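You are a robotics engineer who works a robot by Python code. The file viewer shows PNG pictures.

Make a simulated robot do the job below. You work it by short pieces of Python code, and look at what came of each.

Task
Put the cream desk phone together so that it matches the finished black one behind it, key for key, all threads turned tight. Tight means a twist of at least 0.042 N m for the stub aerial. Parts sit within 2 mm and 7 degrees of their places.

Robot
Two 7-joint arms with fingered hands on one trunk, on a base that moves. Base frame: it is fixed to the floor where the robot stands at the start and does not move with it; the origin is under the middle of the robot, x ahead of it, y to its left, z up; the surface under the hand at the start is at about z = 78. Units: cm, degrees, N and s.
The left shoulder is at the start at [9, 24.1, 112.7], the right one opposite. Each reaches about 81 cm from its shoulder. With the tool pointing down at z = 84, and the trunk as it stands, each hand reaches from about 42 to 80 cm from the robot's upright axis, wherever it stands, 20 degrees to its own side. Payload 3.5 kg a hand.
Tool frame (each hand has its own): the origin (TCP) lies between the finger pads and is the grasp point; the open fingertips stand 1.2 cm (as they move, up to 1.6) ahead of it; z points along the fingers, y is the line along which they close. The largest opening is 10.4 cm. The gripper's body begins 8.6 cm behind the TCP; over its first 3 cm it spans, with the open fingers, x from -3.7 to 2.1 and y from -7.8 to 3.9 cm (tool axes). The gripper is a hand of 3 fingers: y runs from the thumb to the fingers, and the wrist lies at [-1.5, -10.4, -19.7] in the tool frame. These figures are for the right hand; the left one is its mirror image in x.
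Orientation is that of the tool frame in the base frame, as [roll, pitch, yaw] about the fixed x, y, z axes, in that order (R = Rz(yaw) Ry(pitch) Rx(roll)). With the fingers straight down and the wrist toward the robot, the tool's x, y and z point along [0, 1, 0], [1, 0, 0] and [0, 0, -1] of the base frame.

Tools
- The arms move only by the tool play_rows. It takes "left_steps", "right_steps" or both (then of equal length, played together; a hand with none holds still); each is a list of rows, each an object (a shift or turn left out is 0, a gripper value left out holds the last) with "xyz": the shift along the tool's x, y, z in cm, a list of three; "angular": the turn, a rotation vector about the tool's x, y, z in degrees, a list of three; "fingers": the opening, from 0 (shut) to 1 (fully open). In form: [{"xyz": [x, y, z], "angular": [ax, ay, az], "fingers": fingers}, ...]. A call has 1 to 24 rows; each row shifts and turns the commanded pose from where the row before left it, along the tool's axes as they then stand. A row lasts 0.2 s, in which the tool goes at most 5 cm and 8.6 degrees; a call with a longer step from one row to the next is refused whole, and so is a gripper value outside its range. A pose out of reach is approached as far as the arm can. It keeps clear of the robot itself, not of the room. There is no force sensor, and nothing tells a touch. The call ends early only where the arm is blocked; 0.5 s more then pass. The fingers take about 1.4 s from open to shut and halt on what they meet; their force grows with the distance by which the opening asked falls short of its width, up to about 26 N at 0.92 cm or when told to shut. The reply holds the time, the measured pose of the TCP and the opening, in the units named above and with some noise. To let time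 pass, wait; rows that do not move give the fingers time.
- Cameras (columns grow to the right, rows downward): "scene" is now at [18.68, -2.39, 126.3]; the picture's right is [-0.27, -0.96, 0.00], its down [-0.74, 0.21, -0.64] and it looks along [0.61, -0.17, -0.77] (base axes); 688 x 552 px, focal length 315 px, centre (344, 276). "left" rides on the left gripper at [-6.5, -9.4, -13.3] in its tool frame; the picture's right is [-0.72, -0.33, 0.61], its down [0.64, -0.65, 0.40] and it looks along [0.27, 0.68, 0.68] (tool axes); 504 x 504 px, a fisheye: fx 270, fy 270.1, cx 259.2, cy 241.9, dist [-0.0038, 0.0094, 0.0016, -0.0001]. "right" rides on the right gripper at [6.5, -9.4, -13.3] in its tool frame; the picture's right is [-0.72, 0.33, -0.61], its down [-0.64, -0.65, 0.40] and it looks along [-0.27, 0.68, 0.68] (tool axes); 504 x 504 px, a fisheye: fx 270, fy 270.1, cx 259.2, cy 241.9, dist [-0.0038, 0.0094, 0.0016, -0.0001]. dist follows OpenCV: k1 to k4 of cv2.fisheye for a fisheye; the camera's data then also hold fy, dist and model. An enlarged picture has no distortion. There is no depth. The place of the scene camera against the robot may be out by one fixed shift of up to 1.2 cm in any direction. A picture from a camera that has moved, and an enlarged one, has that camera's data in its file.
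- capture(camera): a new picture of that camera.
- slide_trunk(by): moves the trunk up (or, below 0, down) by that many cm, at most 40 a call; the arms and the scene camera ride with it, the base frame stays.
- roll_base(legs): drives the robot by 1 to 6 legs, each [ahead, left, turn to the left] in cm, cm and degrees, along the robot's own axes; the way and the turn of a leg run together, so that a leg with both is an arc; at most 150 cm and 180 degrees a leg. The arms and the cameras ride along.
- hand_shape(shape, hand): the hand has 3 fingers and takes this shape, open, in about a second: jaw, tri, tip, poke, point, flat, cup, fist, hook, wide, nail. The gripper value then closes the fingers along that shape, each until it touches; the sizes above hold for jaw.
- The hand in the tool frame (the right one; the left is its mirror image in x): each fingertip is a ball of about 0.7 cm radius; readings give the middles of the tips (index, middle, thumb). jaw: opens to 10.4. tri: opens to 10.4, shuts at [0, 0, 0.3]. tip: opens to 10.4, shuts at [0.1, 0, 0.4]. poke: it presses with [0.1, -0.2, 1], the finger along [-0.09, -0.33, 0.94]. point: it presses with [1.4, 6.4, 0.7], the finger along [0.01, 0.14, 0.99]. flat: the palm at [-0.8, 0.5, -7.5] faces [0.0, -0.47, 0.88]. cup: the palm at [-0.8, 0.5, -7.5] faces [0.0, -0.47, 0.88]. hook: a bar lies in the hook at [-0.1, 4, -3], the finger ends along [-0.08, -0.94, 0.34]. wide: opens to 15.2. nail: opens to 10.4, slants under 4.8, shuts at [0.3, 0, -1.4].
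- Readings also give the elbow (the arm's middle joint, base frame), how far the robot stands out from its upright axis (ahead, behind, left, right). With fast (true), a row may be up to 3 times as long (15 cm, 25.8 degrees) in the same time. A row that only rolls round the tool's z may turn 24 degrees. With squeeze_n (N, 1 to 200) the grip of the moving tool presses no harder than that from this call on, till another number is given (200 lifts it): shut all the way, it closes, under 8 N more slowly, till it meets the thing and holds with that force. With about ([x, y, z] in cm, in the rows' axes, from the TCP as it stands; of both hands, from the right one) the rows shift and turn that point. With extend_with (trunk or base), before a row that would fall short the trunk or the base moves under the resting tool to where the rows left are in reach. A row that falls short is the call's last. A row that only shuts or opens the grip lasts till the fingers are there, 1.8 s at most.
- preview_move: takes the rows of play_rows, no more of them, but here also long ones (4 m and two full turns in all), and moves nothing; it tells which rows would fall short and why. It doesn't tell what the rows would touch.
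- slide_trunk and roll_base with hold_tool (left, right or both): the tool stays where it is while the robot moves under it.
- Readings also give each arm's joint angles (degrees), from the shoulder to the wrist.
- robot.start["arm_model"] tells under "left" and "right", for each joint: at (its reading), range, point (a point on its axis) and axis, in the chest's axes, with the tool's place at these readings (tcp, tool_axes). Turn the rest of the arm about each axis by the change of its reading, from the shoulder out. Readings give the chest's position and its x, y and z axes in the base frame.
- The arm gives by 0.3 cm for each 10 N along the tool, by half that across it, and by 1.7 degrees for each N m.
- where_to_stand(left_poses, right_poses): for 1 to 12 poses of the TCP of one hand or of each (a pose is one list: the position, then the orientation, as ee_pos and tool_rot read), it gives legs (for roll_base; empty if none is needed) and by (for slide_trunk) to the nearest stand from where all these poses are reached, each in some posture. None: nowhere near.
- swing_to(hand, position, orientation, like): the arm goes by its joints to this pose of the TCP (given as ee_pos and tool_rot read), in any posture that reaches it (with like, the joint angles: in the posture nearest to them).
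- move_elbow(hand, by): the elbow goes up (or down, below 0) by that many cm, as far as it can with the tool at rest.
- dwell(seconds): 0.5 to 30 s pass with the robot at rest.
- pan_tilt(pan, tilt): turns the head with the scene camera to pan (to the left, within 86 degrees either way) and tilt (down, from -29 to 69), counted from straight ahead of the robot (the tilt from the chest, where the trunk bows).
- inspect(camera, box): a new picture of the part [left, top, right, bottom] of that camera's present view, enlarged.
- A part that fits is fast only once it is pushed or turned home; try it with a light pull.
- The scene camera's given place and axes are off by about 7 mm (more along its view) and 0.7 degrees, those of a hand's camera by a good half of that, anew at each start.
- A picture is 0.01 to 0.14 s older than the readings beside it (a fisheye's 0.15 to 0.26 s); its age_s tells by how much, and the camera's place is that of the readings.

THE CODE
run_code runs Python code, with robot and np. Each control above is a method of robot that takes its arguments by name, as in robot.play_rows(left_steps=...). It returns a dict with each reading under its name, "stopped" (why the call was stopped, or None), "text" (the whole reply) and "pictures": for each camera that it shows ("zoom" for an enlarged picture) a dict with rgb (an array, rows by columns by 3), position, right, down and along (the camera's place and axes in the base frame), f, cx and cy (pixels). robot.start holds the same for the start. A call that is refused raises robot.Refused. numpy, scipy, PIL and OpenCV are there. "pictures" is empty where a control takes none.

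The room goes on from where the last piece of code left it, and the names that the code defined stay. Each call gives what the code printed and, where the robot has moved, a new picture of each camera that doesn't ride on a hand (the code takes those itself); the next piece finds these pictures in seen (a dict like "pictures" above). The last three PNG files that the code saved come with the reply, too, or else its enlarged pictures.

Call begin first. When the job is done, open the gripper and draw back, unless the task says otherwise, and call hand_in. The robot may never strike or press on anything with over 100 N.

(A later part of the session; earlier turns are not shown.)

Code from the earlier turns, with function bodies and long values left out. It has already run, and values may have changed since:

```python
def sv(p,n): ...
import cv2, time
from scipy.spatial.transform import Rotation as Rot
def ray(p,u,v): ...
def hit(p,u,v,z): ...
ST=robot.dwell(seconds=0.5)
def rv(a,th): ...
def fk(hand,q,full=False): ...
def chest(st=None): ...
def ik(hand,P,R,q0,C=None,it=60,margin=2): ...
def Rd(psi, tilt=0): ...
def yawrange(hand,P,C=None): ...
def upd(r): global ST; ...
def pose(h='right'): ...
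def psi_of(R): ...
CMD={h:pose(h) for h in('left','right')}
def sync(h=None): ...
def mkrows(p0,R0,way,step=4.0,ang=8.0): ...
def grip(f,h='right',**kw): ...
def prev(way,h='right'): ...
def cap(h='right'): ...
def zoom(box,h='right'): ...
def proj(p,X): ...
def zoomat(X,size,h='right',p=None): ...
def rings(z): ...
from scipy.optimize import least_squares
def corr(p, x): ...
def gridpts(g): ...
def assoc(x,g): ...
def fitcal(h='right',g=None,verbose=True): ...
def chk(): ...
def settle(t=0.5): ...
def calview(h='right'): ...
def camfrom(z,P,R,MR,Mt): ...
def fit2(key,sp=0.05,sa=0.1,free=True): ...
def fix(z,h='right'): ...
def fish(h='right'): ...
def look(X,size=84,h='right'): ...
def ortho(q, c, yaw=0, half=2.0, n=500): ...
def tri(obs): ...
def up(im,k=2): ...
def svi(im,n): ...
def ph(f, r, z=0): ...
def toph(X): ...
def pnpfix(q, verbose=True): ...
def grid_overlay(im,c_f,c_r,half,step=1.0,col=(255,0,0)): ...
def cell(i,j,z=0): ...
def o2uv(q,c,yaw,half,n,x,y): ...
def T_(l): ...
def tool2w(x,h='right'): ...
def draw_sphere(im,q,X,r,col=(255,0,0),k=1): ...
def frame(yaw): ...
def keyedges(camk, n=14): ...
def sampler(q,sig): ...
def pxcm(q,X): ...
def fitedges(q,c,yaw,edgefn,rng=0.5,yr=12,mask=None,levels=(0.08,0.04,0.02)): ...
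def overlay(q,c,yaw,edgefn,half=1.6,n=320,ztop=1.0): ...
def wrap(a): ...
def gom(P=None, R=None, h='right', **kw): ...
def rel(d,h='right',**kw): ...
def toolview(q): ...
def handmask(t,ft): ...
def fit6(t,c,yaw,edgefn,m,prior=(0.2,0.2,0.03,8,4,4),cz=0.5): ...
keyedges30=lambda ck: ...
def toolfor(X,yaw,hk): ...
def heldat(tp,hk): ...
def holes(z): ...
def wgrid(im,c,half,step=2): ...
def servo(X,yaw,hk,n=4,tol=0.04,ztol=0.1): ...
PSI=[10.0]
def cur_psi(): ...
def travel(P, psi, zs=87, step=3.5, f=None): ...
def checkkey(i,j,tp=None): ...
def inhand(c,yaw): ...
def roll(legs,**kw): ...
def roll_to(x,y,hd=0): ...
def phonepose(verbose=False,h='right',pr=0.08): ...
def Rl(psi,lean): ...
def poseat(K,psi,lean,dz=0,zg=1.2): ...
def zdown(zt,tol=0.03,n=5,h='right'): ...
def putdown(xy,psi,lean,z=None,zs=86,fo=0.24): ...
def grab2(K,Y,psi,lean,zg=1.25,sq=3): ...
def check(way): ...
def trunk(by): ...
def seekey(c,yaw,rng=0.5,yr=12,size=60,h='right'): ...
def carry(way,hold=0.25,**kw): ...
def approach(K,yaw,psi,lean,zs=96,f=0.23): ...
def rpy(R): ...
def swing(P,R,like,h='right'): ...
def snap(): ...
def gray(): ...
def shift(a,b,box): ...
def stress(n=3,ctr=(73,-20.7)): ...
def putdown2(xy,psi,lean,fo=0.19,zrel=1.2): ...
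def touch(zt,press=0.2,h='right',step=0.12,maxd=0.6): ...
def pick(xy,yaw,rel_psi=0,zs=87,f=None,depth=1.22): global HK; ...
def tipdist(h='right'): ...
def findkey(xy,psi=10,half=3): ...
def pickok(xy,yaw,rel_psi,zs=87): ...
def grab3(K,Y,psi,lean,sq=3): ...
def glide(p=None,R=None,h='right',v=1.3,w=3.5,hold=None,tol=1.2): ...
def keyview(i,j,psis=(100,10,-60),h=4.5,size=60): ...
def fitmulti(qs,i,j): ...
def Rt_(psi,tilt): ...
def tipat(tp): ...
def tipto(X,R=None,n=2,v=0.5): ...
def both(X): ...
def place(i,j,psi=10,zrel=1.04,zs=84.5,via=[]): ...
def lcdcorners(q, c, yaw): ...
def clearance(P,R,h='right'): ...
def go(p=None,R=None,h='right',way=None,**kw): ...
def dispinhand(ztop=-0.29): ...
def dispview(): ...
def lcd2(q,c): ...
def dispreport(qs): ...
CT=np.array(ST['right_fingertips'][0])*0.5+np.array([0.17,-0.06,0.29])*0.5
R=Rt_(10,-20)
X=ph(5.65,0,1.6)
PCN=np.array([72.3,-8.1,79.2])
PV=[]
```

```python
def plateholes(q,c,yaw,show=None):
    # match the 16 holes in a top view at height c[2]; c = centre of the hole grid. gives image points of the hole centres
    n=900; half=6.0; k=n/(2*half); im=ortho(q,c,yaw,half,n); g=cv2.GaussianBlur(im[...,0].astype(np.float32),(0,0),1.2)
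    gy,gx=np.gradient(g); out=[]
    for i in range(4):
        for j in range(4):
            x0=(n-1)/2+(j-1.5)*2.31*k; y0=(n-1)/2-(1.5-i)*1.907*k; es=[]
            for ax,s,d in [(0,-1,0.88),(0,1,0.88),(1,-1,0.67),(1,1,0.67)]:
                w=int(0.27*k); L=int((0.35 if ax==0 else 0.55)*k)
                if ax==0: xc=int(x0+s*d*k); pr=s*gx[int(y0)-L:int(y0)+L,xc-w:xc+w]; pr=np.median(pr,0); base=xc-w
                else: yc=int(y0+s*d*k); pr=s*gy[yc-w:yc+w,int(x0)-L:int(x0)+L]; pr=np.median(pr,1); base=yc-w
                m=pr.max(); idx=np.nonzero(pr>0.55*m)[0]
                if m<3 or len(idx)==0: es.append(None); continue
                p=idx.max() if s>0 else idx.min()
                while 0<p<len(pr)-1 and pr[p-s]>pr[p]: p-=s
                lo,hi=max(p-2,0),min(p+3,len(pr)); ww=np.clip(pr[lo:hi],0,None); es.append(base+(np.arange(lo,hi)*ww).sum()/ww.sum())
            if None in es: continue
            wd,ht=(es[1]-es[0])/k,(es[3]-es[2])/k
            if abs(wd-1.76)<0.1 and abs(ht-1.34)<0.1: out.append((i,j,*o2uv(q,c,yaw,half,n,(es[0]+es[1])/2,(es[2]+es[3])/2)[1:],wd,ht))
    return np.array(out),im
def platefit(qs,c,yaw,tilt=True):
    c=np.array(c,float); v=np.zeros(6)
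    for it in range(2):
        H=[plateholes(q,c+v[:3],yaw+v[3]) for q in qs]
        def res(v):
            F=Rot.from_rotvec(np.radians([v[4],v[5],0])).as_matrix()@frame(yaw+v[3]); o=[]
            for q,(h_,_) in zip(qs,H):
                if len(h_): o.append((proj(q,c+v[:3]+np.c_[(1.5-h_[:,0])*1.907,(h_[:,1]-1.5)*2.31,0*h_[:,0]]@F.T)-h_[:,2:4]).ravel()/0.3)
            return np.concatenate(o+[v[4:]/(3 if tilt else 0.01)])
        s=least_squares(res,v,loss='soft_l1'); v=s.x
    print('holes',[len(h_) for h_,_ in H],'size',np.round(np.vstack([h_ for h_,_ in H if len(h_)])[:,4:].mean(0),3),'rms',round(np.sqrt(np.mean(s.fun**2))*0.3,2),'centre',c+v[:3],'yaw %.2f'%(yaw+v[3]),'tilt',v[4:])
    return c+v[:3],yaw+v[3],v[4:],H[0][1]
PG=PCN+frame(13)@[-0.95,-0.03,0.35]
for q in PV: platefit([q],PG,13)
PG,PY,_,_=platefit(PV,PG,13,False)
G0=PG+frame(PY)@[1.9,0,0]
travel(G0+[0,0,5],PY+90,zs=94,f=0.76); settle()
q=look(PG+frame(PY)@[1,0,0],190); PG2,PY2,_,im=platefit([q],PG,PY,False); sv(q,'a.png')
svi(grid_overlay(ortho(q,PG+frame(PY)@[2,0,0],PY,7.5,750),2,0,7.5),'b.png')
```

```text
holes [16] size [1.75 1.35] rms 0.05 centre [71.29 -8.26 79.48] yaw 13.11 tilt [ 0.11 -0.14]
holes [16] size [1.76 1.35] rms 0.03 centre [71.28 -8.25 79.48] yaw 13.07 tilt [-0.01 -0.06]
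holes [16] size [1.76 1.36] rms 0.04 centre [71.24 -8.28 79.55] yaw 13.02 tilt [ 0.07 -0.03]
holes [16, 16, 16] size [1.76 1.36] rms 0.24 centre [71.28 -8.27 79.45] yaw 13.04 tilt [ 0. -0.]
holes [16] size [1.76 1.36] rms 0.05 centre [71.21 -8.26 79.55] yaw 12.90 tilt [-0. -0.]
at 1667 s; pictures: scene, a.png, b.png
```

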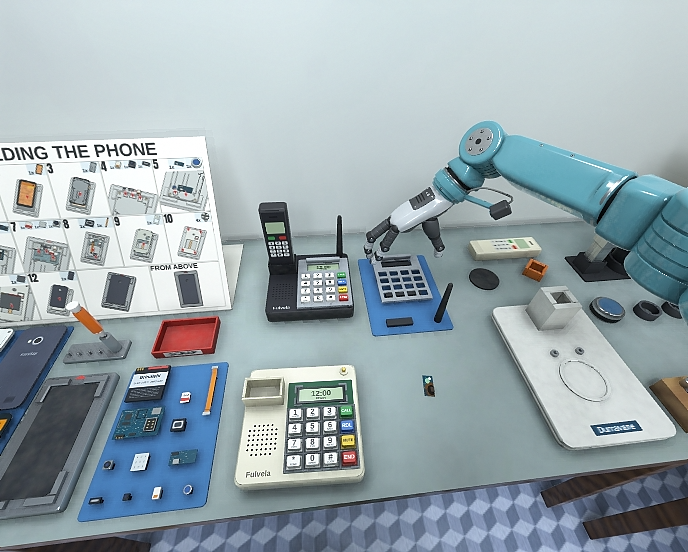

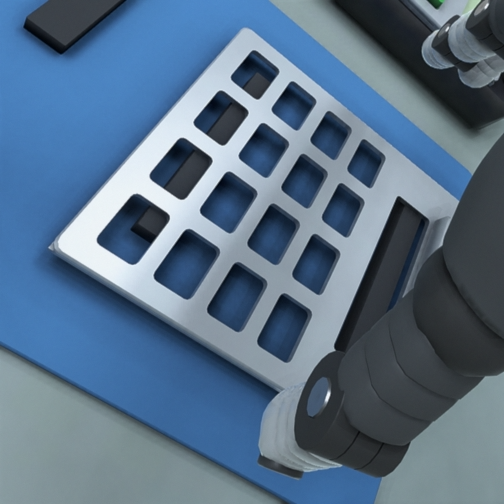

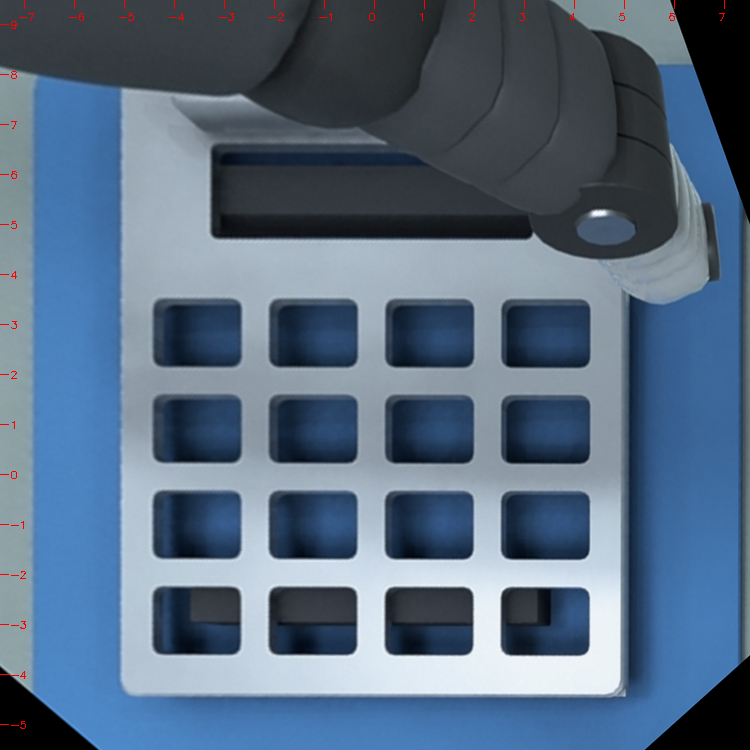

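```python
G0=PG2+frame(PY2)@[1.9,0,0]
gom(np.r_[G0[:2],80.5],Rd(PY2+90),step=1); settle()
q=look(PG2,190); PG2,PY2,_,im=platefit([q],PG2,PY2,False); G0=PG2+frame(PY2)@[1.9,0,0]
gom(G0+[0,0,0.03],Rd(PY2+90),step=0.4); settle()
def plateinhand(c=None,yaw=-90):
    t=toolview(look(tool2w([1.9,0,0]),190)); c=np.array([0,1.9,-0.03]) if c is None else c
    c,y,tl,im=platefit([t],c,yaw); return dict(c=c,yaw=y,tilt=tl,img=t['rgb'])
H0=plateinhand()
grip(0.5,squeeze_n=8); grip(0); settle(1); print(ST['right_fingertips']); H1=plateinhand()
glide(CMD['right'][0]+[0,0,1.0],v=0.4); settle(1); print(ST['right_fingertips']); H2=plateinhand(H1['c'],H1['yaw'])
settle(5); H3=plateinhand(H2['c'],H2['yaw'])
svi(np.hstack([H0['img'],H3['img']]),'a.png'); sv(look(G0,110,'scene'),'b.png')
```

```text
holes [15] size [1.76 1.36] rms 0.08 centre [71.29 -8.29 79.48] yaw 13.02 tilt [-0. -0.]
holes [15] size [1.76 1.36] rms 0.03 centre [-0.13  1.93  0.06] yaw -90.44 tilt [-0.15  0.24]
gap 9.34 [[0.64, 5.13, 0.41], [-1.12, 5.23, 0.4], [0.05, -5.89, 0.18]]
gap 9.55 [[0.63, 4.94, 0.36], [-1.12, 5.23, 0.4], [0.05, -5.89, 0.18]]
[[0.63, 4.94, 0.36], [-1.12, 5.23, 0.4], [0.05, -5.89, 0.18]]
Traceback (most recent call last):
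  File "code119", line 9, in <module>
    grip(0.5,squeeze_n=8); grip(0); settle(1); print(ST['right_fingertips']); H1=plateinhand()
                                                                                 ~~~~~~~~~~~^^
  File "code119", line 7, in plateinhand
    c,y,tl,im=platefit([t],c,yaw); return dict(c=c,yaw=y,tilt=tl,img=t['rgb'])
              ~~~~~~~~^^^^^^^^^^^
  File "code118", line 31, in platefit
    print('holes',[len(h_) for h_,_ in H],'size',np.round(np.vstack([h_ for h_,_ in H if len(h_)])[:,4:].mean(0),3),'rms',round(np.sqrt(np.mean(s.fun**2))*0.3,2),'centre',c+v[:3],'yaw %.2f'%(yaw+v[3]),'tilt',v[4:])
                                                          ~~~~~~~~~^^^^^^^^^^^^^^^^^^^^^^^^^^^^^^^
ValueError: need at least one array to concatenate
at 1673 s; pictures: scene, 2698_zoom.png, 2701_zoom.png, 2705_zoom.png
```

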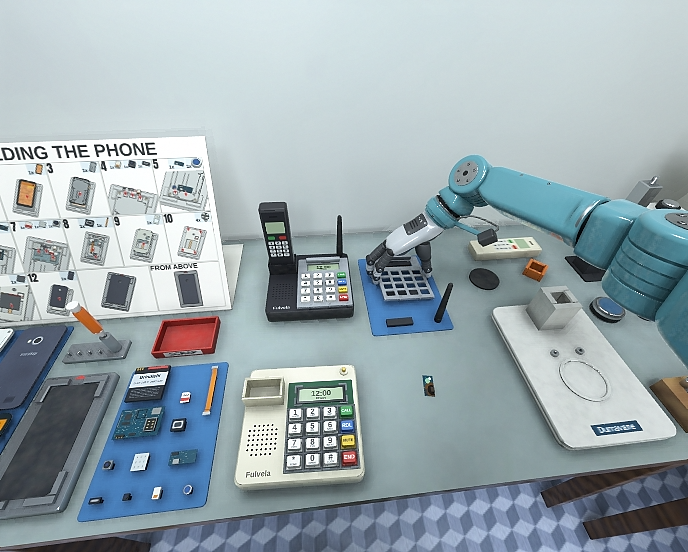

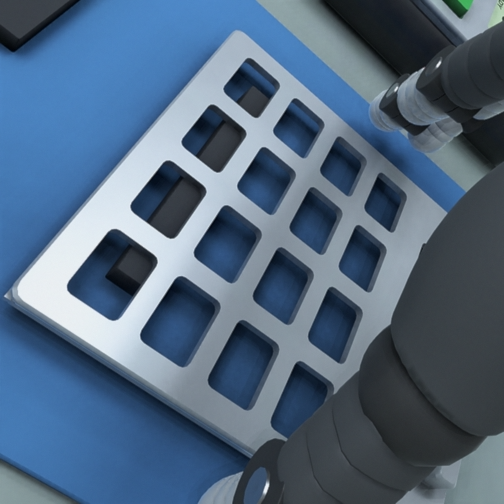

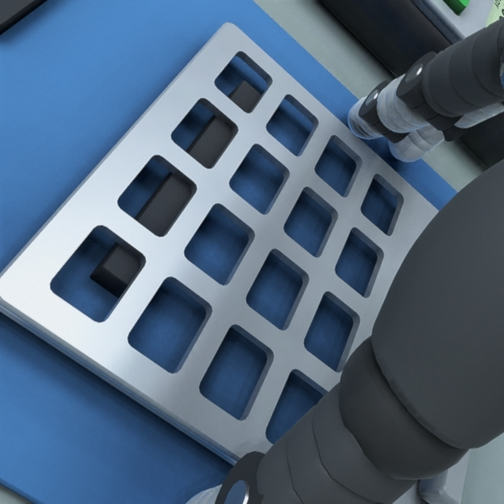

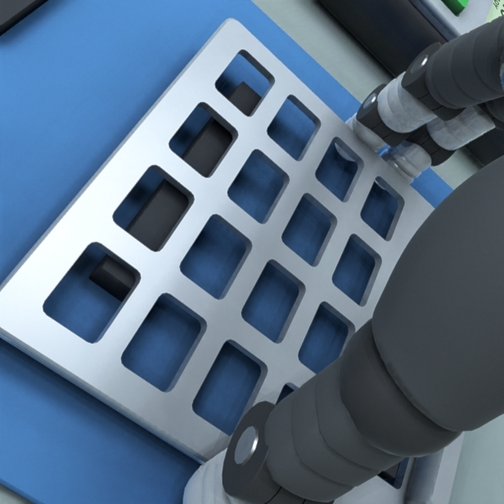

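```python
t=toolview(look(tool2w([1.9,0,0]),190))
pts={(3,0):(245,83),(3,1):(203,139),(3,2):(153,208),(3,3):(91,292),(2,0):(293,126),(2,1):(258,185),(2,2):(215,256),(2,3):(163,342),(1,0):(339,168),(1,1):(309,229),(1,2):(273,301),(1,3):(228,388),(0,0):(382,207),(0,1):(356,269)}
def res(v):
    F=Rot.from_rotvec(np.radians([v[4],v[5],0])).as_matrix()@frame(v[3])
    return np.concatenate([proj(t,v[:3]+F@[(1.5-i)*1.907,(j-1.5)*2.31,0])[0]-u for (i,j),u in pts.items()])
s=least_squares(res,[0,1.9,0,-90,0,0]); print(s.x,np.std(s.fun))
sv(look(G0,92,'scene'),'b.png')
```

```text
[ -0.46   1.89   0.05 -88.99   2.93  -4.53] 0.4228057675396257
at 1673 s; pictures: b.png
```

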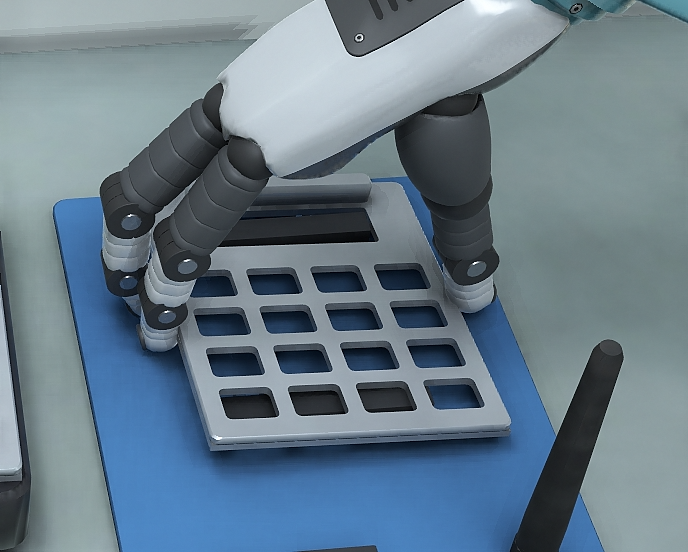

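```python
print(pose()[0],CMD['right'][0])
grip(0.745); settle(1)
def platefind(q,c,yaw,tilt=False):
    best=None
    for dx in (0,-.25,.25,-.5,.5):
        for dy in (0,-.25,.25,-.5,.5):
            c2=np.array(c)+[dx,dy,0]; n=len(plateholes(q,c2,yaw)[0])
            if best is None or n>best[0]: best=(n,c2)
            if n>=12: return platefit([q],c2,yaw,tilt)
    return platefit([q],best[1],yaw,tilt)
rel([0,0,1.0],step=0.4); settle()
q=look(PG2,190); PG2,PY2,tl,im=platefind(q,PG2,PY2,True); sv(q,'a.png')
```

```text
[73.18 -7.74 79.48] [73.06 -7.8  79.32]
gap 11.37 [[0.58, 6.31, -0.04], [-1.15, 6.38, 0.15], [0.1, -6.51, -0.11]]
holes [9] size [1.82 1.34] rms 0.11 centre [71.33 -8.51 79.67] yaw 14.17 tilt [2.93 3.62]
at 1677 s; pictures: scene, a.png
```

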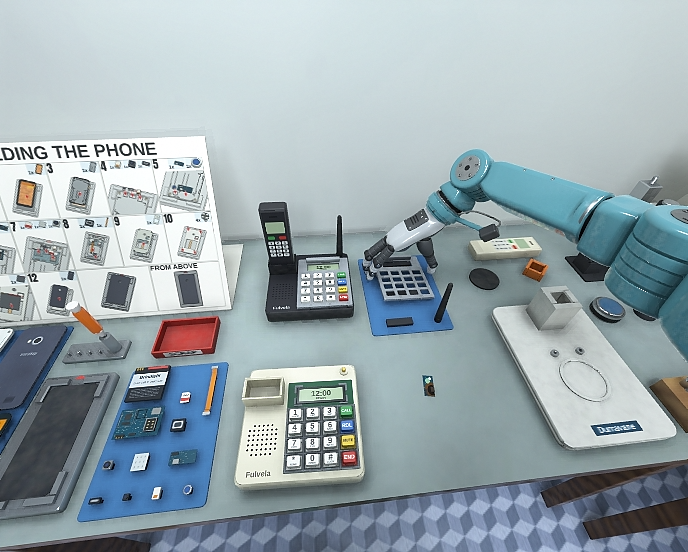

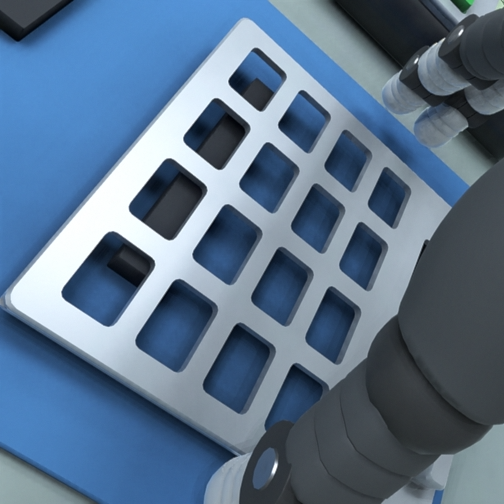

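```python
rel([0,0,4],step=1); settle()
def platefit2(q,c,yaw,tilt0=(0,0)):
    # iterate with the top view taken in the tilted plane
    c=np.array(c,float); tl=np.array(tilt0,float)
    for it in range(3):
        Rr=Rot.from_rotvec(np.radians([tl[0],tl[1],0])).as_matrix(); q2=dict(q); q2['position']=c+Rr.T@(q['position']-c)
        for k in ('right','down','along'): q2[k]=Rr.T@q[k]
        c2,yaw,t2,im=platefind(q2,c,yaw,True); c=c+Rr@(c2-c); tl=tl+t2
        if np.abs(t2).max()<0.4: break
    return c,yaw,tl,im
q=look(PG2,190); PG2,PY2,tl,im=platefit2(q,PG2,PY2,tl); print(PG2,PY2,tl)
sv(look(PG2+[2,0,0],92,'scene'),'b.png')
Rlow=Rd(45)@Rot.from_euler('x',-45,degrees=True).as_matrix()
way=[(np.array([70,-6,92.]),Rd(90)),(np.array([66,-2,91.]),Rd(60)),(np.array([63,0,88.]),Rlow)]; check(way); go(way=way); PSI[0]=45; settle()
qe=look([70,-8,79.3],100); print(qe['position']); sv(qe,'a.png')
```

```text
holes [16] size [1.76 1.36] rms 0.03 centre [71.35 -8.62 79.58] yaw 14.19 tilt [0.06 0.05]
[71.35 -8.62 79.58] 14.193582899102784 [3.   3.68]
right at [63.21 -0.04 88.13] psi 45.0 err [ 0.21 -0.04  0.13] [0.28 0.   0.2 ] gap 11.43
[47.64 -6.53 91.01]
at 1682 s; pictures: scene, b.png, a.png
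```

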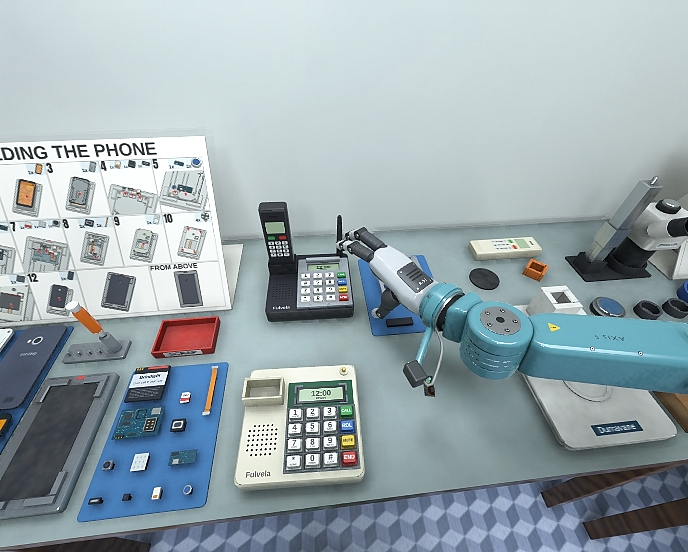

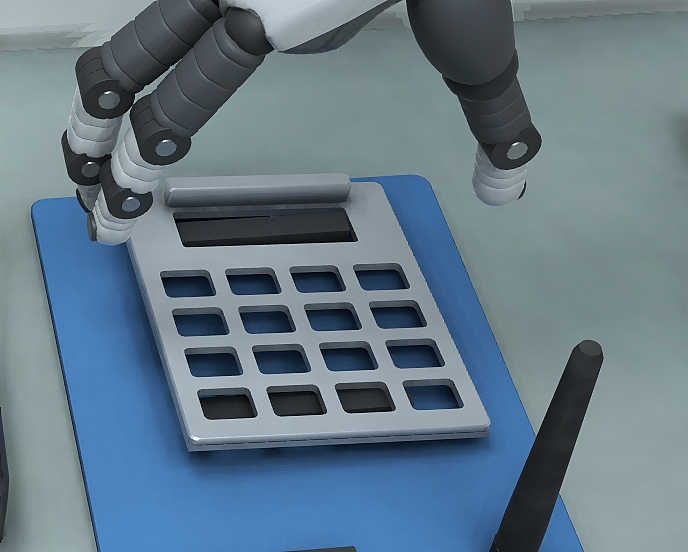

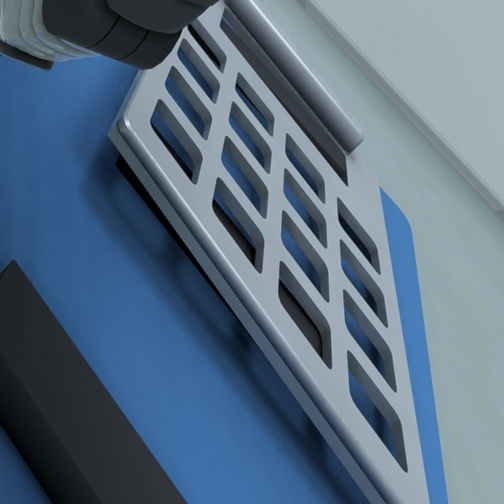

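```python
way=[(np.array([66,-2,91.]),Rd(60)),(np.array([71,-6,92.]),Rd(95))]; check(way); go(way=way); PSI[0]=95
def graspose(PG,PY,tl,dz=0):
    Rr=Rot.from_rotvec(np.radians([tl[0],tl[1],0])).as_matrix()
    return PG+Rr@frame(PY)@[1.9,-0.33,0.09]+[0,0,dz], Rr@Rd(PY+90)@Rot.from_euler('x',-0.85,degrees=True).as_matrix()
P,R=graspose(PG2,PY2,tl); print((R@[0,5.5,0.37])[2],(R@[0,-5.5,0.18])[2],(Rot.from_rotvec(np.radians([tl[0],tl[1],0])).as_matrix()@Rd(PY2+90)@[0,5.5,0])[2])
go(way=[graspose(PG2,PY2,tl,12),graspose(PG2,PY2,tl,1.5)],f=0.78,step=2); settle()
q=look(PG2,190); PG2,PY2,tl,im=platefit2(q,PG2,PY2,tl)
gom(*graspose(PG2,PY2,tl,0.05),step=0.4); settle()
def plateinhand(H=None):
    H=H or dict(c=np.array([-0.33,1.9,-0.09]),yaw=-90,tilt=np.array([0,0.85]))
    t=toolview(look(tool2w([1.9,0,0]),190)); c,y,tl,im=platefit2(t,H['c'],H['yaw'],H['tilt']); print('  in hand',c,round(y,2),tl); return dict(c=c,yaw=y,tilt=tl,img=t['rgb'])
H0=plateinhand()
grip(0,squeeze_n=6); settle(1); print(ST['right_fingertips']); H1=plateinhand(H0)
glide(CMD['right'][0]+[0,0,1.2],v=0.4); settle(1); print(ST['right_fingertips']); H2=plateinhand(H1)
settle(5); H3=plateinhand(H2)
svi(np.hstack([H0['img'],H3['img']]),'a.png'); sv(look(P,92,'scene'),'b.png')
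```

```text
right at [71.03 -6.04 92.23] psi 95.0 err [ 0.03 -0.04  0.23] [-0.1  -0.01 -0.  ] gap 11.43
0.07792068102540496 -0.6254345963791579 0.36497677341526086
right at [73.15 -7.63 81.18] psi 104.0 err [0.04 0.2  0.09] [ 0.07 -0.12 -0.09] gap 11.85
holes [15] size [1.77 1.36] rms 0.04 centre [71.37 -8.53 79.6 ] yaw 14.25 tilt [0.14 0.03]
holes [15] size [1.76 1.36] rms 0.03 centre [-0.22  2.   -0.17] yaw -90.24 tilt [ 0.04 -0.04]
  in hand [-0.22  2.   -0.17] -90.24 [0.04 0.81]
gap 9.2 [[0.6, 5.39, 0.28], [-1.04, 5.36, 0.31], [0.13, -5.74, 0.17]]
[[0.61, 5.39, 0.45], [-1.15, 5.54, 0.45], [0.04, -5.69, 0.17]]
holes [14] size [1.77 1.36] rms 0.05 centre [-0.07  1.97 -0.2 ] yaw -90.65 tilt [-0.03 -0.36]
  in hand [-0.07  1.97 -0.2 ] -90.65 [0.   0.46]
[[0.54, 5.41, 0.34], [-1.03, 5.47, 0.42], [0.04, -5.69, 0.17]]
holes [12] size [1.76 1.38] rms 0.11 centre [-0.12  1.95 -0.43] yaw -90.05 tilt [-4.63 -0.36]
holes [15] size [1.76 1.36] rms 0.04 centre [-0.12  1.95 -0.43] yaw -90.03 tilt [-0.05  0.01]
  in hand [-0.12  1.95 -0.43] -90.03 [-4.68  0.11]
holes [15] size [1.77 1.35] rms 0.07 centre [-0.1   1.96 -0.36] yaw -90.42 tilt [ 1.45 -0.1 ]
holes [15] size [1.77 1.36] rms 0.03 centre [-0.1   1.97 -0.36] yaw -90.40 tilt [ 0.03 -0.03]
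  in hand [-0.1   1.97 -0.36] -90.4 [-3.2  -0.02]
at 1699 s; pictures: scene, a.png, b.png
```

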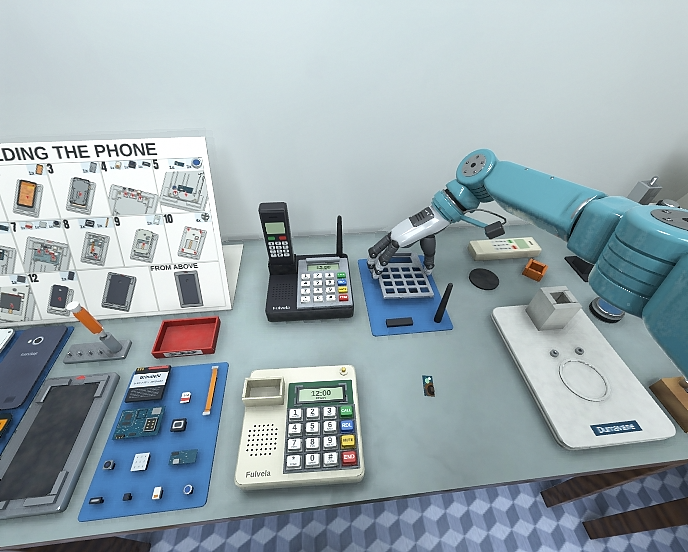

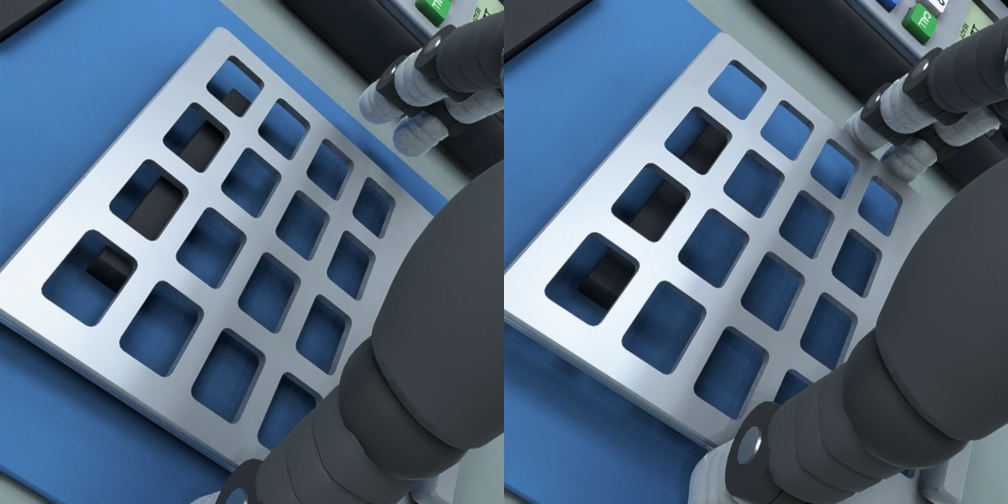

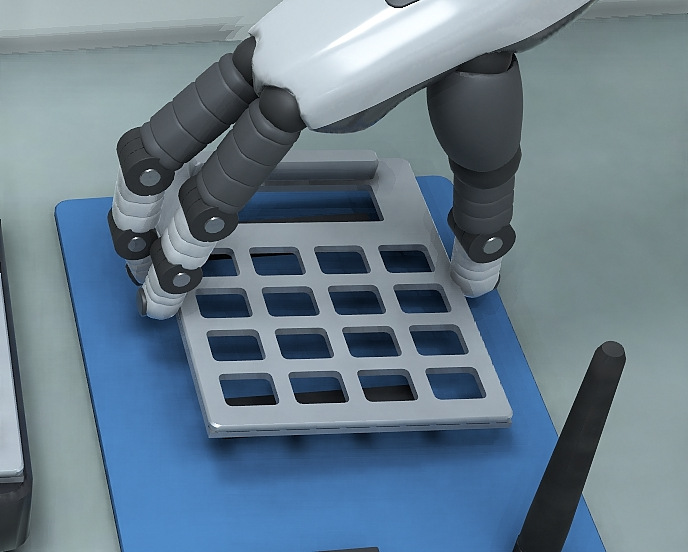

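```python
def platefind(q,c,yaw,tilt=False):
    best=None
    for dx,dy in [(0,0),(-.25,0),(.25,0),(0,.25),(0,-.25),(.25,.25),(-.25,-.25),(.25,-.25),(-.25,.25),(.5,0),(-.5,0),(0,.5),(0,-.5)]:
        c2=np.array(c)+[dx,dy,0]; n=len(plateholes(q,c2,yaw)[0])
        if best is None or n>best[0]: best=(n,c2)
        if n>=12: break
    import io,contextlib
    buf=io.StringIO()
    with contextlib.redirect_stdout(buf): out=platefit([q],best[1],yaw,tilt)
    LAST[0]=buf.getvalue().split('centre')[0]
    return out
LAST=['']
for k in range(3):
    settle(3); H3=plateinhand(H3); print(LAST[0],ST['right_fingertips'])
```

```text
in hand [-0.15  1.96 -0.34] -90.63 [-2.18  0.1 ]
holes [15] size [1.77 1.36] rms 0.03  [[0.54, 5.41, 0.34], [-1.03, 5.47, 0.42], [-0.02, -5.7, 0.22]]
  in hand [-0.14  1.96 -0.34] -90.62 [-2.2  0.1]
holes [15] size [1.76 1.36] rms 0.03  [[0.54, 5.41, 0.34], [-1.03, 5.47, 0.42], [-0.02, -5.7, 0.22]]
Traceback (most recent call last):
  File "code123", line 11, in plateinhand
    t=toolview(look(tool2w([1.9,0,0]),190)); c,y,tl,im=platefit2(t,H['c'],H['yaw'],H['tilt']); print('  in hand',c,round(y,2),tl); return dict(c=c,yaw=y,tilt=tl,img=t['rgb'])
                                                       ~~~~~~~~~^^^^^^^^^^^^^^^^^^^^^^^^^^^^^
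  File "code122", line 8, in platefit2
    c2,yaw,t2,im=platefind(q2,c,yaw,True); c=c+Rr@(c2-c); tl=tl+t2
                 ~~~~~~~~~^^^^^^^^^^^^^^^
  File "code124", line 9, in platefind
    with contextlib.redirect_stdout(buf): out=platefit([q],best[1],yaw,tilt)
                                              ~~~~~~~~^^^^^^^^^^^^^^^^^^^^^^
  File "code118", line 31, in platefit
    print('holes',[len(h_) for h_,_ in H],'size',np.round(np.vstack([h_ for h_,_ in H if len(h_)])[:,4:].mean(0),3),'rms',round(np.sqrt(np.mean(s.fun**2))*0.3,2),'centre',c+v[:3],'yaw %.2f'%(yaw+v[3]),'tilt',v[4:])
                                                          ~~~~~~~~~^^^^^^^^^^^^^^^^^^^^^^^^^^^^^^^
ValueError: need at least one array to concatenate
at 1708 s; pictures: scene, 2746_zoom.png, 2748_zoom.png, 2750_zoom.png
```

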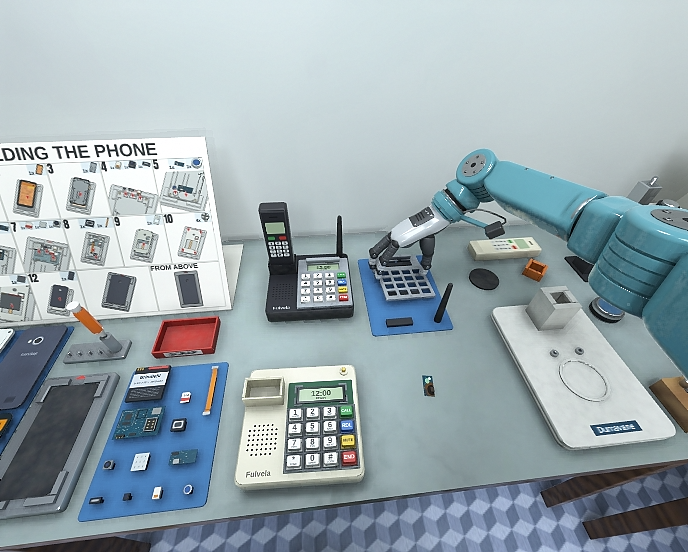

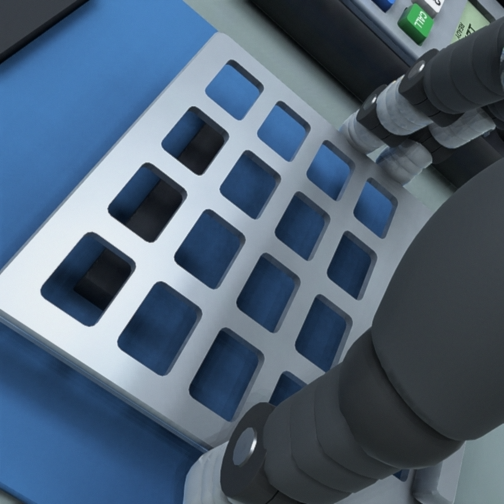

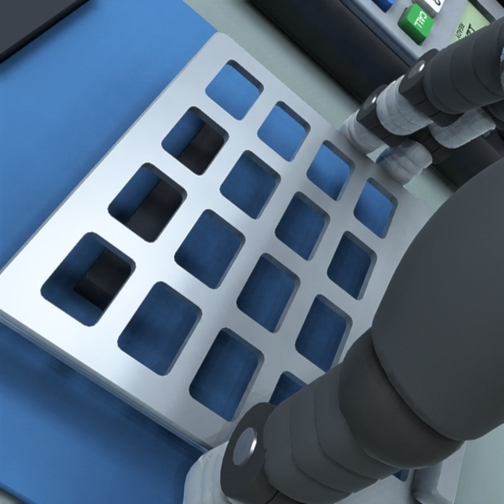

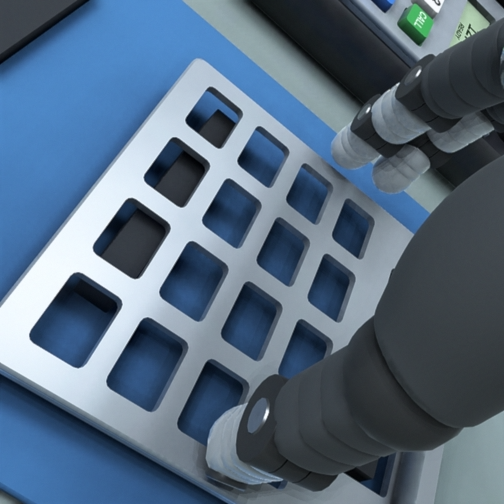

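```python
print(ST['right_fingertips'])
upd(robot.play_rows(right_steps=[{'xyz':[0,0,-0.3],'fingers':0.79},{'xyz':[0,0,-0.4]},{'xyz':[0,0,-0.4]}])); grip(0.79); settle(); sync()
q=look(PG2,190); sv(q,'a.png')
PG2,PY2,tl,im=platefit2(q,PG2,PY2,tl); print(LAST[0],PG2,PY2,tl)
sv(look(P,92,'scene'),'b.png')
```

```text
[[0.47, 4.73, 0.57], [-1.08, 4.98, 0.42], [-0.06, -4.55, 0.52]]
gap 11.74 [[0.61, 6.42, -0.01], [-1.14, 6.68, 0.02], [-0.04, -6.79, -0.26]]
holes [15] size [1.76 1.36] rms 0.06  [71.75 -8.69 79.62] 16.314964402935928 [3.2  3.58]
at 1712 s; pictures: scene, a.png, b.png
```

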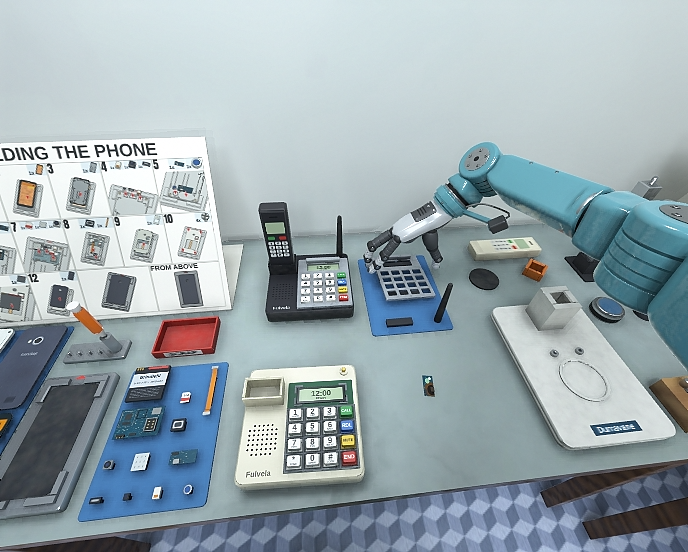

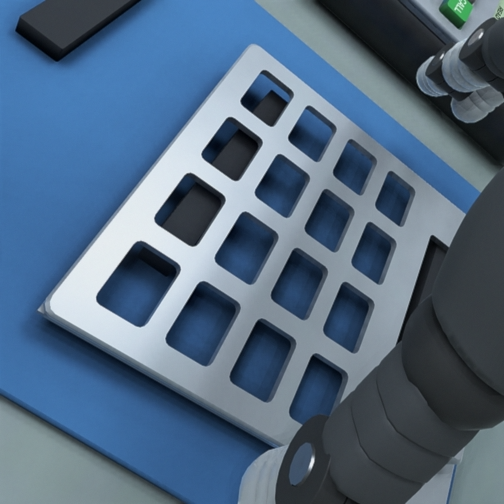

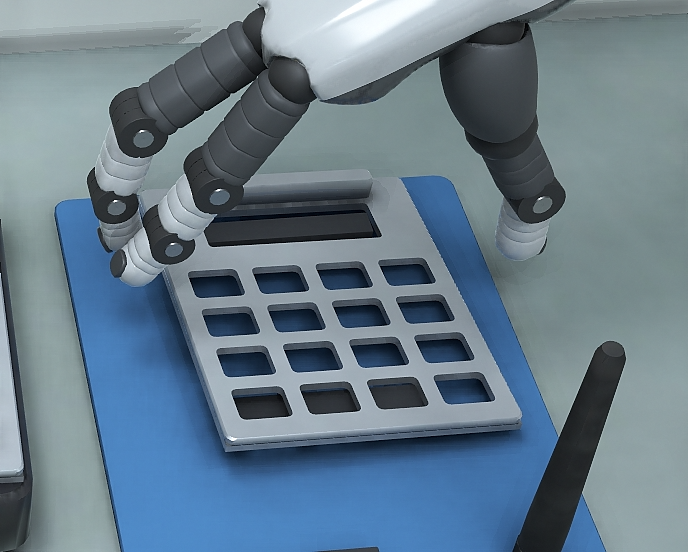

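```python
def graspose(PG,PY,tl,dz=0,f0=2.1,yo=-0.1,zo=0.0):
    Rr=Rot.from_rotvec(np.radians([tl[0],tl[1],0])).as_matrix()
    return PG+Rr@frame(PY)@[f0,yo,zo]+[0,0,dz], Rr@Rd(PY+90)@Rot.from_euler('x',-0.85,degrees=True).as_matrix()
gom(*graspose(PG2,PY2,tl,1.2),step=0.5); settle()
q=look(PG2,190); PG2,PY2,tl,im=platefit2(q,PG2,PY2,tl)
gom(*graspose(PG2,PY2,tl,0.0),step=0.4); settle()
H0=plateinhand(dict(c=np.array([-0.1,2.1,0]),yaw=-90,tilt=np.array([0,0.85])))
grip(0,squeeze_n=8); settle(0.5); print(ST['right_fingertips']); H1=plateinhand(H0)
def plate_tool(c,yaw,H):
    # tool pose that puts the held plate level, with its hole-grid centre at c and heading yaw
    Rh=Rot.from_rotvec(np.radians([H['tilt'][0],H['tilt'][1],0])).as_matrix()@Rot.from_euler('z',H['yaw'],degrees=True).as_matrix()
    W=Rot.from_euler('z',yaw,degrees=True).as_matrix()@Rh.T
    return np.array(c)-W@H['c'], W@Rd(0)
rel([0,0,0.7],step=0.25); settle(); H2=plateinhand(H1)
Pt,Rt=plate_tool([71.25,-8.15,79.5],13,H2); gom(Pt+[0,0,0.45],Rt,step=0.3,ang=1.5); settle(); H2=plateinhand(H2)
Pt,Rt=plate_tool([71.25,-8.15,79.5],13,H2); gom(Pt,Rt,step=0.2,ang=1); grip(0.78); settle()
q=look(PG2,190); PG2,PY2,tl,im=platefit2(q,[71.25,-8.15,79.5],13,(0,0)); print(LAST[0],PG2,PY2,tl); sv(q,'a.png')
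```

```text
in hand [-0.07  2.14  0.05] -89.87 [0.3  0.83]
gap 10.42 [[0.63, 5.63, 0.36], [-1.04, 5.16, 0.37], [0.01, -6.5, -0.16]]
[[0.54, 5.32, 0.45], [-1.05, 4.94, 0.39], [0.0, -6.19, 0.05]]
Traceback (most recent call last):
  File "code123", line 11, in plateinhand
    t=toolview(look(tool2w([1.9,0,0]),190)); c,y,tl,im=platefit2(t,H['c'],H['yaw'],H['tilt']); print('  in hand',c,round(y,2),tl); return dict(c=c,yaw=y,tilt=tl,img=t['rgb'])
                                                       ~~~~~~~~~^^^^^^^^^^^^^^^^^^^^^^^^^^^^^
  File "code122", line 8, in platefit2
    c2,yaw,t2,im=platefind(q2,c,yaw,True); c=c+Rr@(c2-c); tl=tl+t2
                 ~~~~~~~~~^^^^^^^^^^^^^^^
  File "code124", line 9, in platefind
    with contextlib.redirect_stdout(buf): out=platefit([q],best[1],yaw,tilt)
                                              ~~~~~~~~^^^^^^^^^^^^^^^^^^^^^^
  File "code118", line 31, in platefit
    print('holes',[len(h_) for h_,_ in H],'size',np.round(np.vstack([h_ for h_,_ in H if len(h_)])[:,4:].mean(0),3),'rms',round(np.sqrt(np.mean(s.fun**2))*0.3,2),'centre',c+v[:3],'yaw %.2f'%(yaw+v[3]),'tilt',v[4:])
                                                          ~~~~~~~~~^^^^^^^^^^^^^^^^^^^^^^^^^^^^^^^
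ValueError: need at least one array to concatenate
at 1717 s; pictures: scene, 2761_zoom.png, 2764_zoom.png, 2767_zoom.png
```

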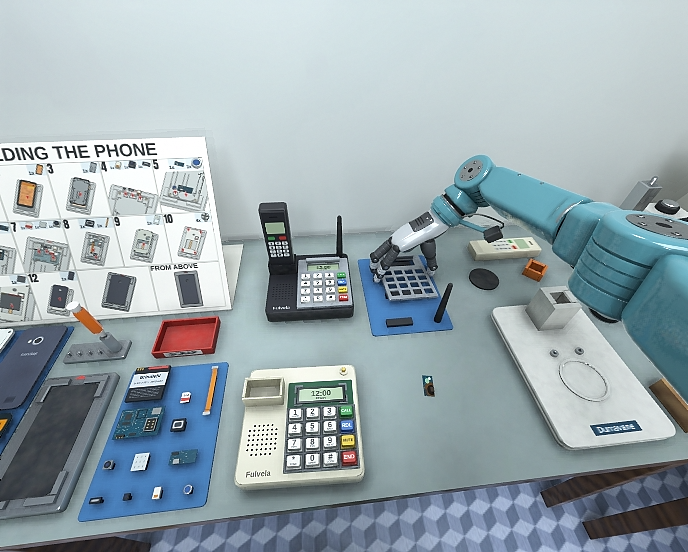

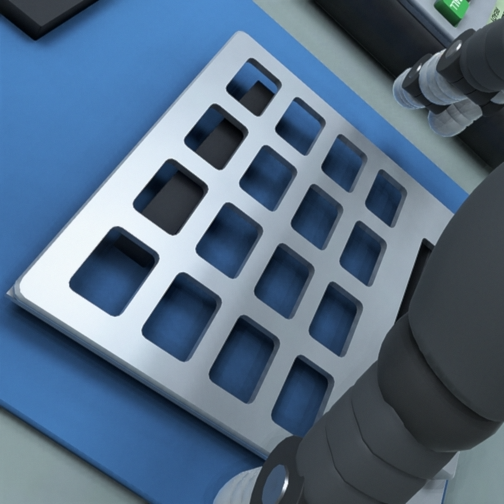

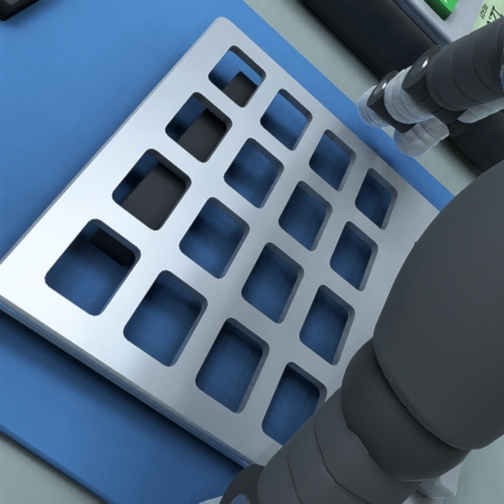

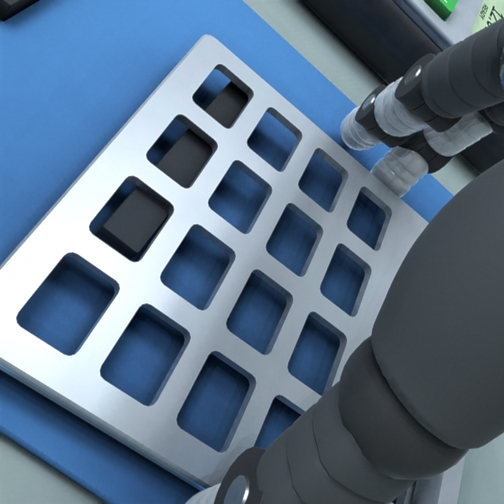

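```python
print(ST['right_fingertips'],pose()[0]-CMD['right'][0])
rel([0,0,0.2],step=0.2,f=0.8); grip(0.8); rel([0,0,2.5],step=0.6); settle()
def plateglobal(q,c,yaw,tilt0=(0,0)):
    c=np.array(c,float); g=cv2.GaussianBlur(q['rgb'][...,0],(0,0),1.5); m=(g<0.62*np.percentile(g,80)).astype(np.uint8)
    n,lab,st,ce=cv2.connectedComponentsWithStats(m); P=[]
    for i in range(1,n):
        if 300<st[i,4]<12000 and st[i,4]>0.5*st[i,2]*st[i,3] and st[i,0]>0 and st[i,1]>0: P.append(ce[i])
    X=np.array([hit(q,u,v,c[2]) for u,v in P]); G=np.array([[(1.5-i)*1.907,(j-1.5)*2.31,0] for i in range(4) for j in range(4)]); best=(1e9,)
    for dy in np.arange(-14,15,2):
        Gr=c+G@frame(yaw+dy).T
        for dx in np.arange(-1.6,1.7,0.2):
            for dz in np.arange(-1.6,1.7,0.2):
                d=np.linalg.norm(X[:,None]-(Gr+[dx,dz,0])[None],axis=2); s=np.minimum(d.min(1),0.7).sum()
                if s<best[0]: best=(s,dx,dz,dy,d)
    _,dx,dz,dy,d=best; ok=d.min(1)<0.55; id_=d.argmin(1)[ok]; U=np.array(P)[ok]
    def res(v):
        F=Rot.from_rotvec(np.radians([v[4],v[5],0])).as_matrix()@frame(v[3]); return (proj(q,v[:3]+G[id_]@F.T)-U).ravel()
    v=least_squares(res,np.r_[c+[dx,dz,0],yaw+dy,tilt0],loss='soft_l1').x
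    return platefit2(q,v[:3],v[3],v[4:])
def plateinhand(H=None):
    t=toolview(look(tool2w([1.9,0,0]),190)); c,y,tl,im=plateglobal(t,H['c'],H['yaw'],H['tilt']); print('  in hand',c,round(y,2),tl,LAST[0][:10],LAST[0][-9:]); return dict(c=c,yaw=y,tilt=tl,img=t['rgb'])
q=look(PG2,200); sv(q,'a.png'); sv(look(P,92,'scene'),'b.png')
PG2,PY2,tl,im=plateglobal(q,PG2,PY2,tl); print(LAST[0],PG2,PY2,tl)
```

```text
[[0.54, 5.32, 0.45], [-1.05, 4.94, 0.39], [0.0, -6.19, 0.05]] [-0.17 -0.16  0.03]
gap 11.82 [[0.54, 6.61, -0.07], [-1.09, 6.74, -0.12], [0.07, -6.85, -0.25]]
holes [16] size [1.76 1.36] rms 0.04  [71.76 -9.35 79.51] 16.121972530311975 [3.39 2.77]
at 1721 s; pictures: scene, a.png, b.png
```

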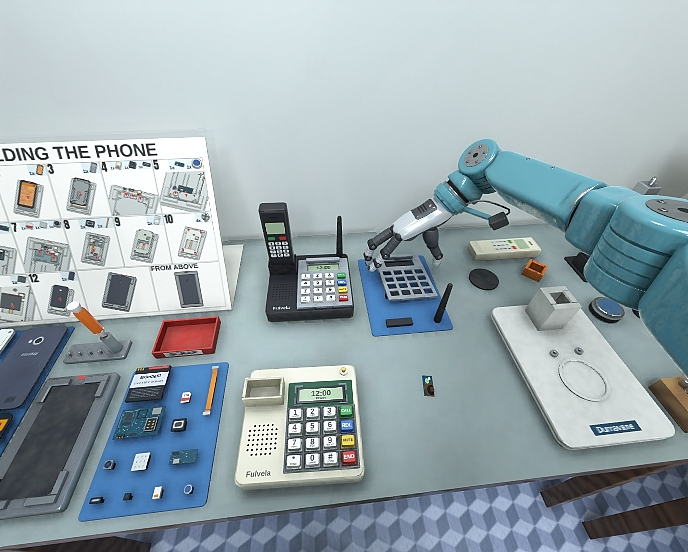

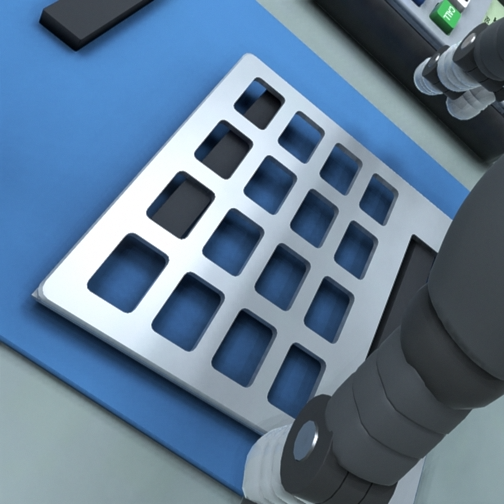

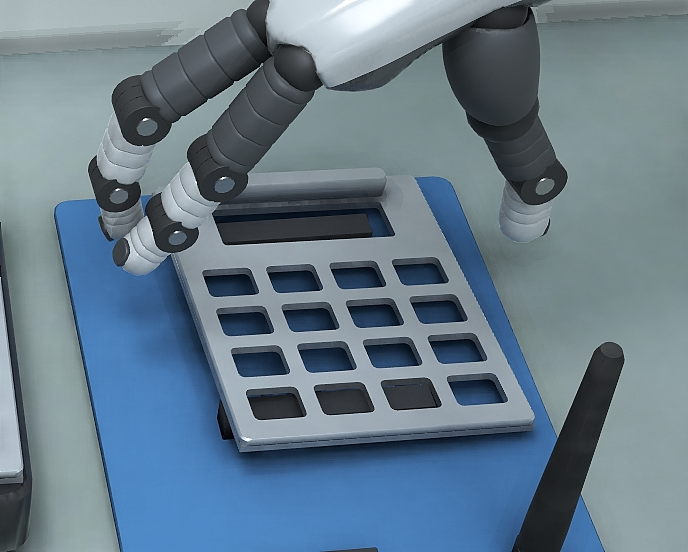

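```python
def graspose(PG,PY,tl,dz=0,f0=2.1,dth=0.3,dfi=0.3):
    # thumb centre dth and finger centres dfi below the plate's top
    Rr=Rot.from_rotvec(np.radians([tl[0],tl[1],0])).as_matrix()
    a=np.degrees(((dfi-0.38)-(dth-0.18))/11.2); R=Rr@Rd(PY+90)@Rot.from_euler('x',a,degrees=True).as_matrix()
    th=PG+Rr@frame(PY)@[f0,5.58,-dth]
    return th-R@[0,-5.7,0.18]+[0,0,dz],R
P,R=graspose(PG2,PY2,tl,0,1.4,0.08,0.25); print('thumb',P+R@[0,-5.7,0.18],'fingers',P+R@[0,5.45,0.38],'left top',PG2+Rot.from_rotvec(np.radians([tl[0],tl[1],0])).as_matrix()@frame(PY2)@[1.4,-5,0])
gom(*graspose(PG2,PY2,tl,1.0,1.4,0.08,0.25),step=0.5); grip(0.74); settle()
q=look(PG2,190); PG2,PY2,tl,im=plateglobal(q,PG2,PY2,tl)
gom(*graspose(PG2,PY2,tl,0.0,1.4,0.08,0.25),step=0.4); settle()
H0=plateinhand(dict(c=np.array([-0.1,1.4,0]),yaw=-90,tilt=np.array([0,0.])))
grip(0,squeeze_n=6); settle(0.5); print(ST['right_fingertips']); H1=plateinhand(H0)
def plate_tool(c,yaw,H):
    Rh=Rot.from_rotvec(np.radians([H['tilt'][0],H['tilt'][1],0])).as_matrix()@Rot.from_euler('z',H['yaw'],degrees=True).as_matrix()
    W=Rot.from_euler('z',yaw,degrees=True).as_matrix()@Rh.T
    return np.array(c)-W@H['c'], W@Rd(0)
rel([0,0,0.8],step=0.25); settle(); print(ST['right_fingertips']); H2=plateinhand(H1); svi(H2['img'],'a.png')
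```

```text
thumb [ 74.64 -14.3   79.  ] fingers [71.55 -3.6  79.61] left top [71.72 -4.16 79.82]
gap 11.04 [[0.6, 6.24, 0.08], [-1.11, 6.27, 0.21], [0.02, -6.37, -0.09]]
  in hand [-0.07  1.28 -0.09] -90.46 [ 0.2  -0.05] holes [13] rms 0.05 
gap 9.68 [[0.59, 5.44, 0.41], [-1.1, 5.04, 0.43], [-0.02, -6.35, -0.02]]
[[0.66, 5.35, 0.47], [-1.12, 5.21, 0.32], [0.01, -5.88, 0.09]]
  in hand [-0.33  1.16 -0.15] -88.63 [-0.02 -0.95] holes [11] rms 0.04 
[[0.59, 5.18, 0.45], [-1.12, 5.21, 0.32], [-0.07, -5.98, 0.17]]
  in hand [-0.43  1.12 -0.19] -88.38 [ 0.22 -1.4 ] holes [11] rms 0.02
at 1728 s; pictures: scene, a.png
```

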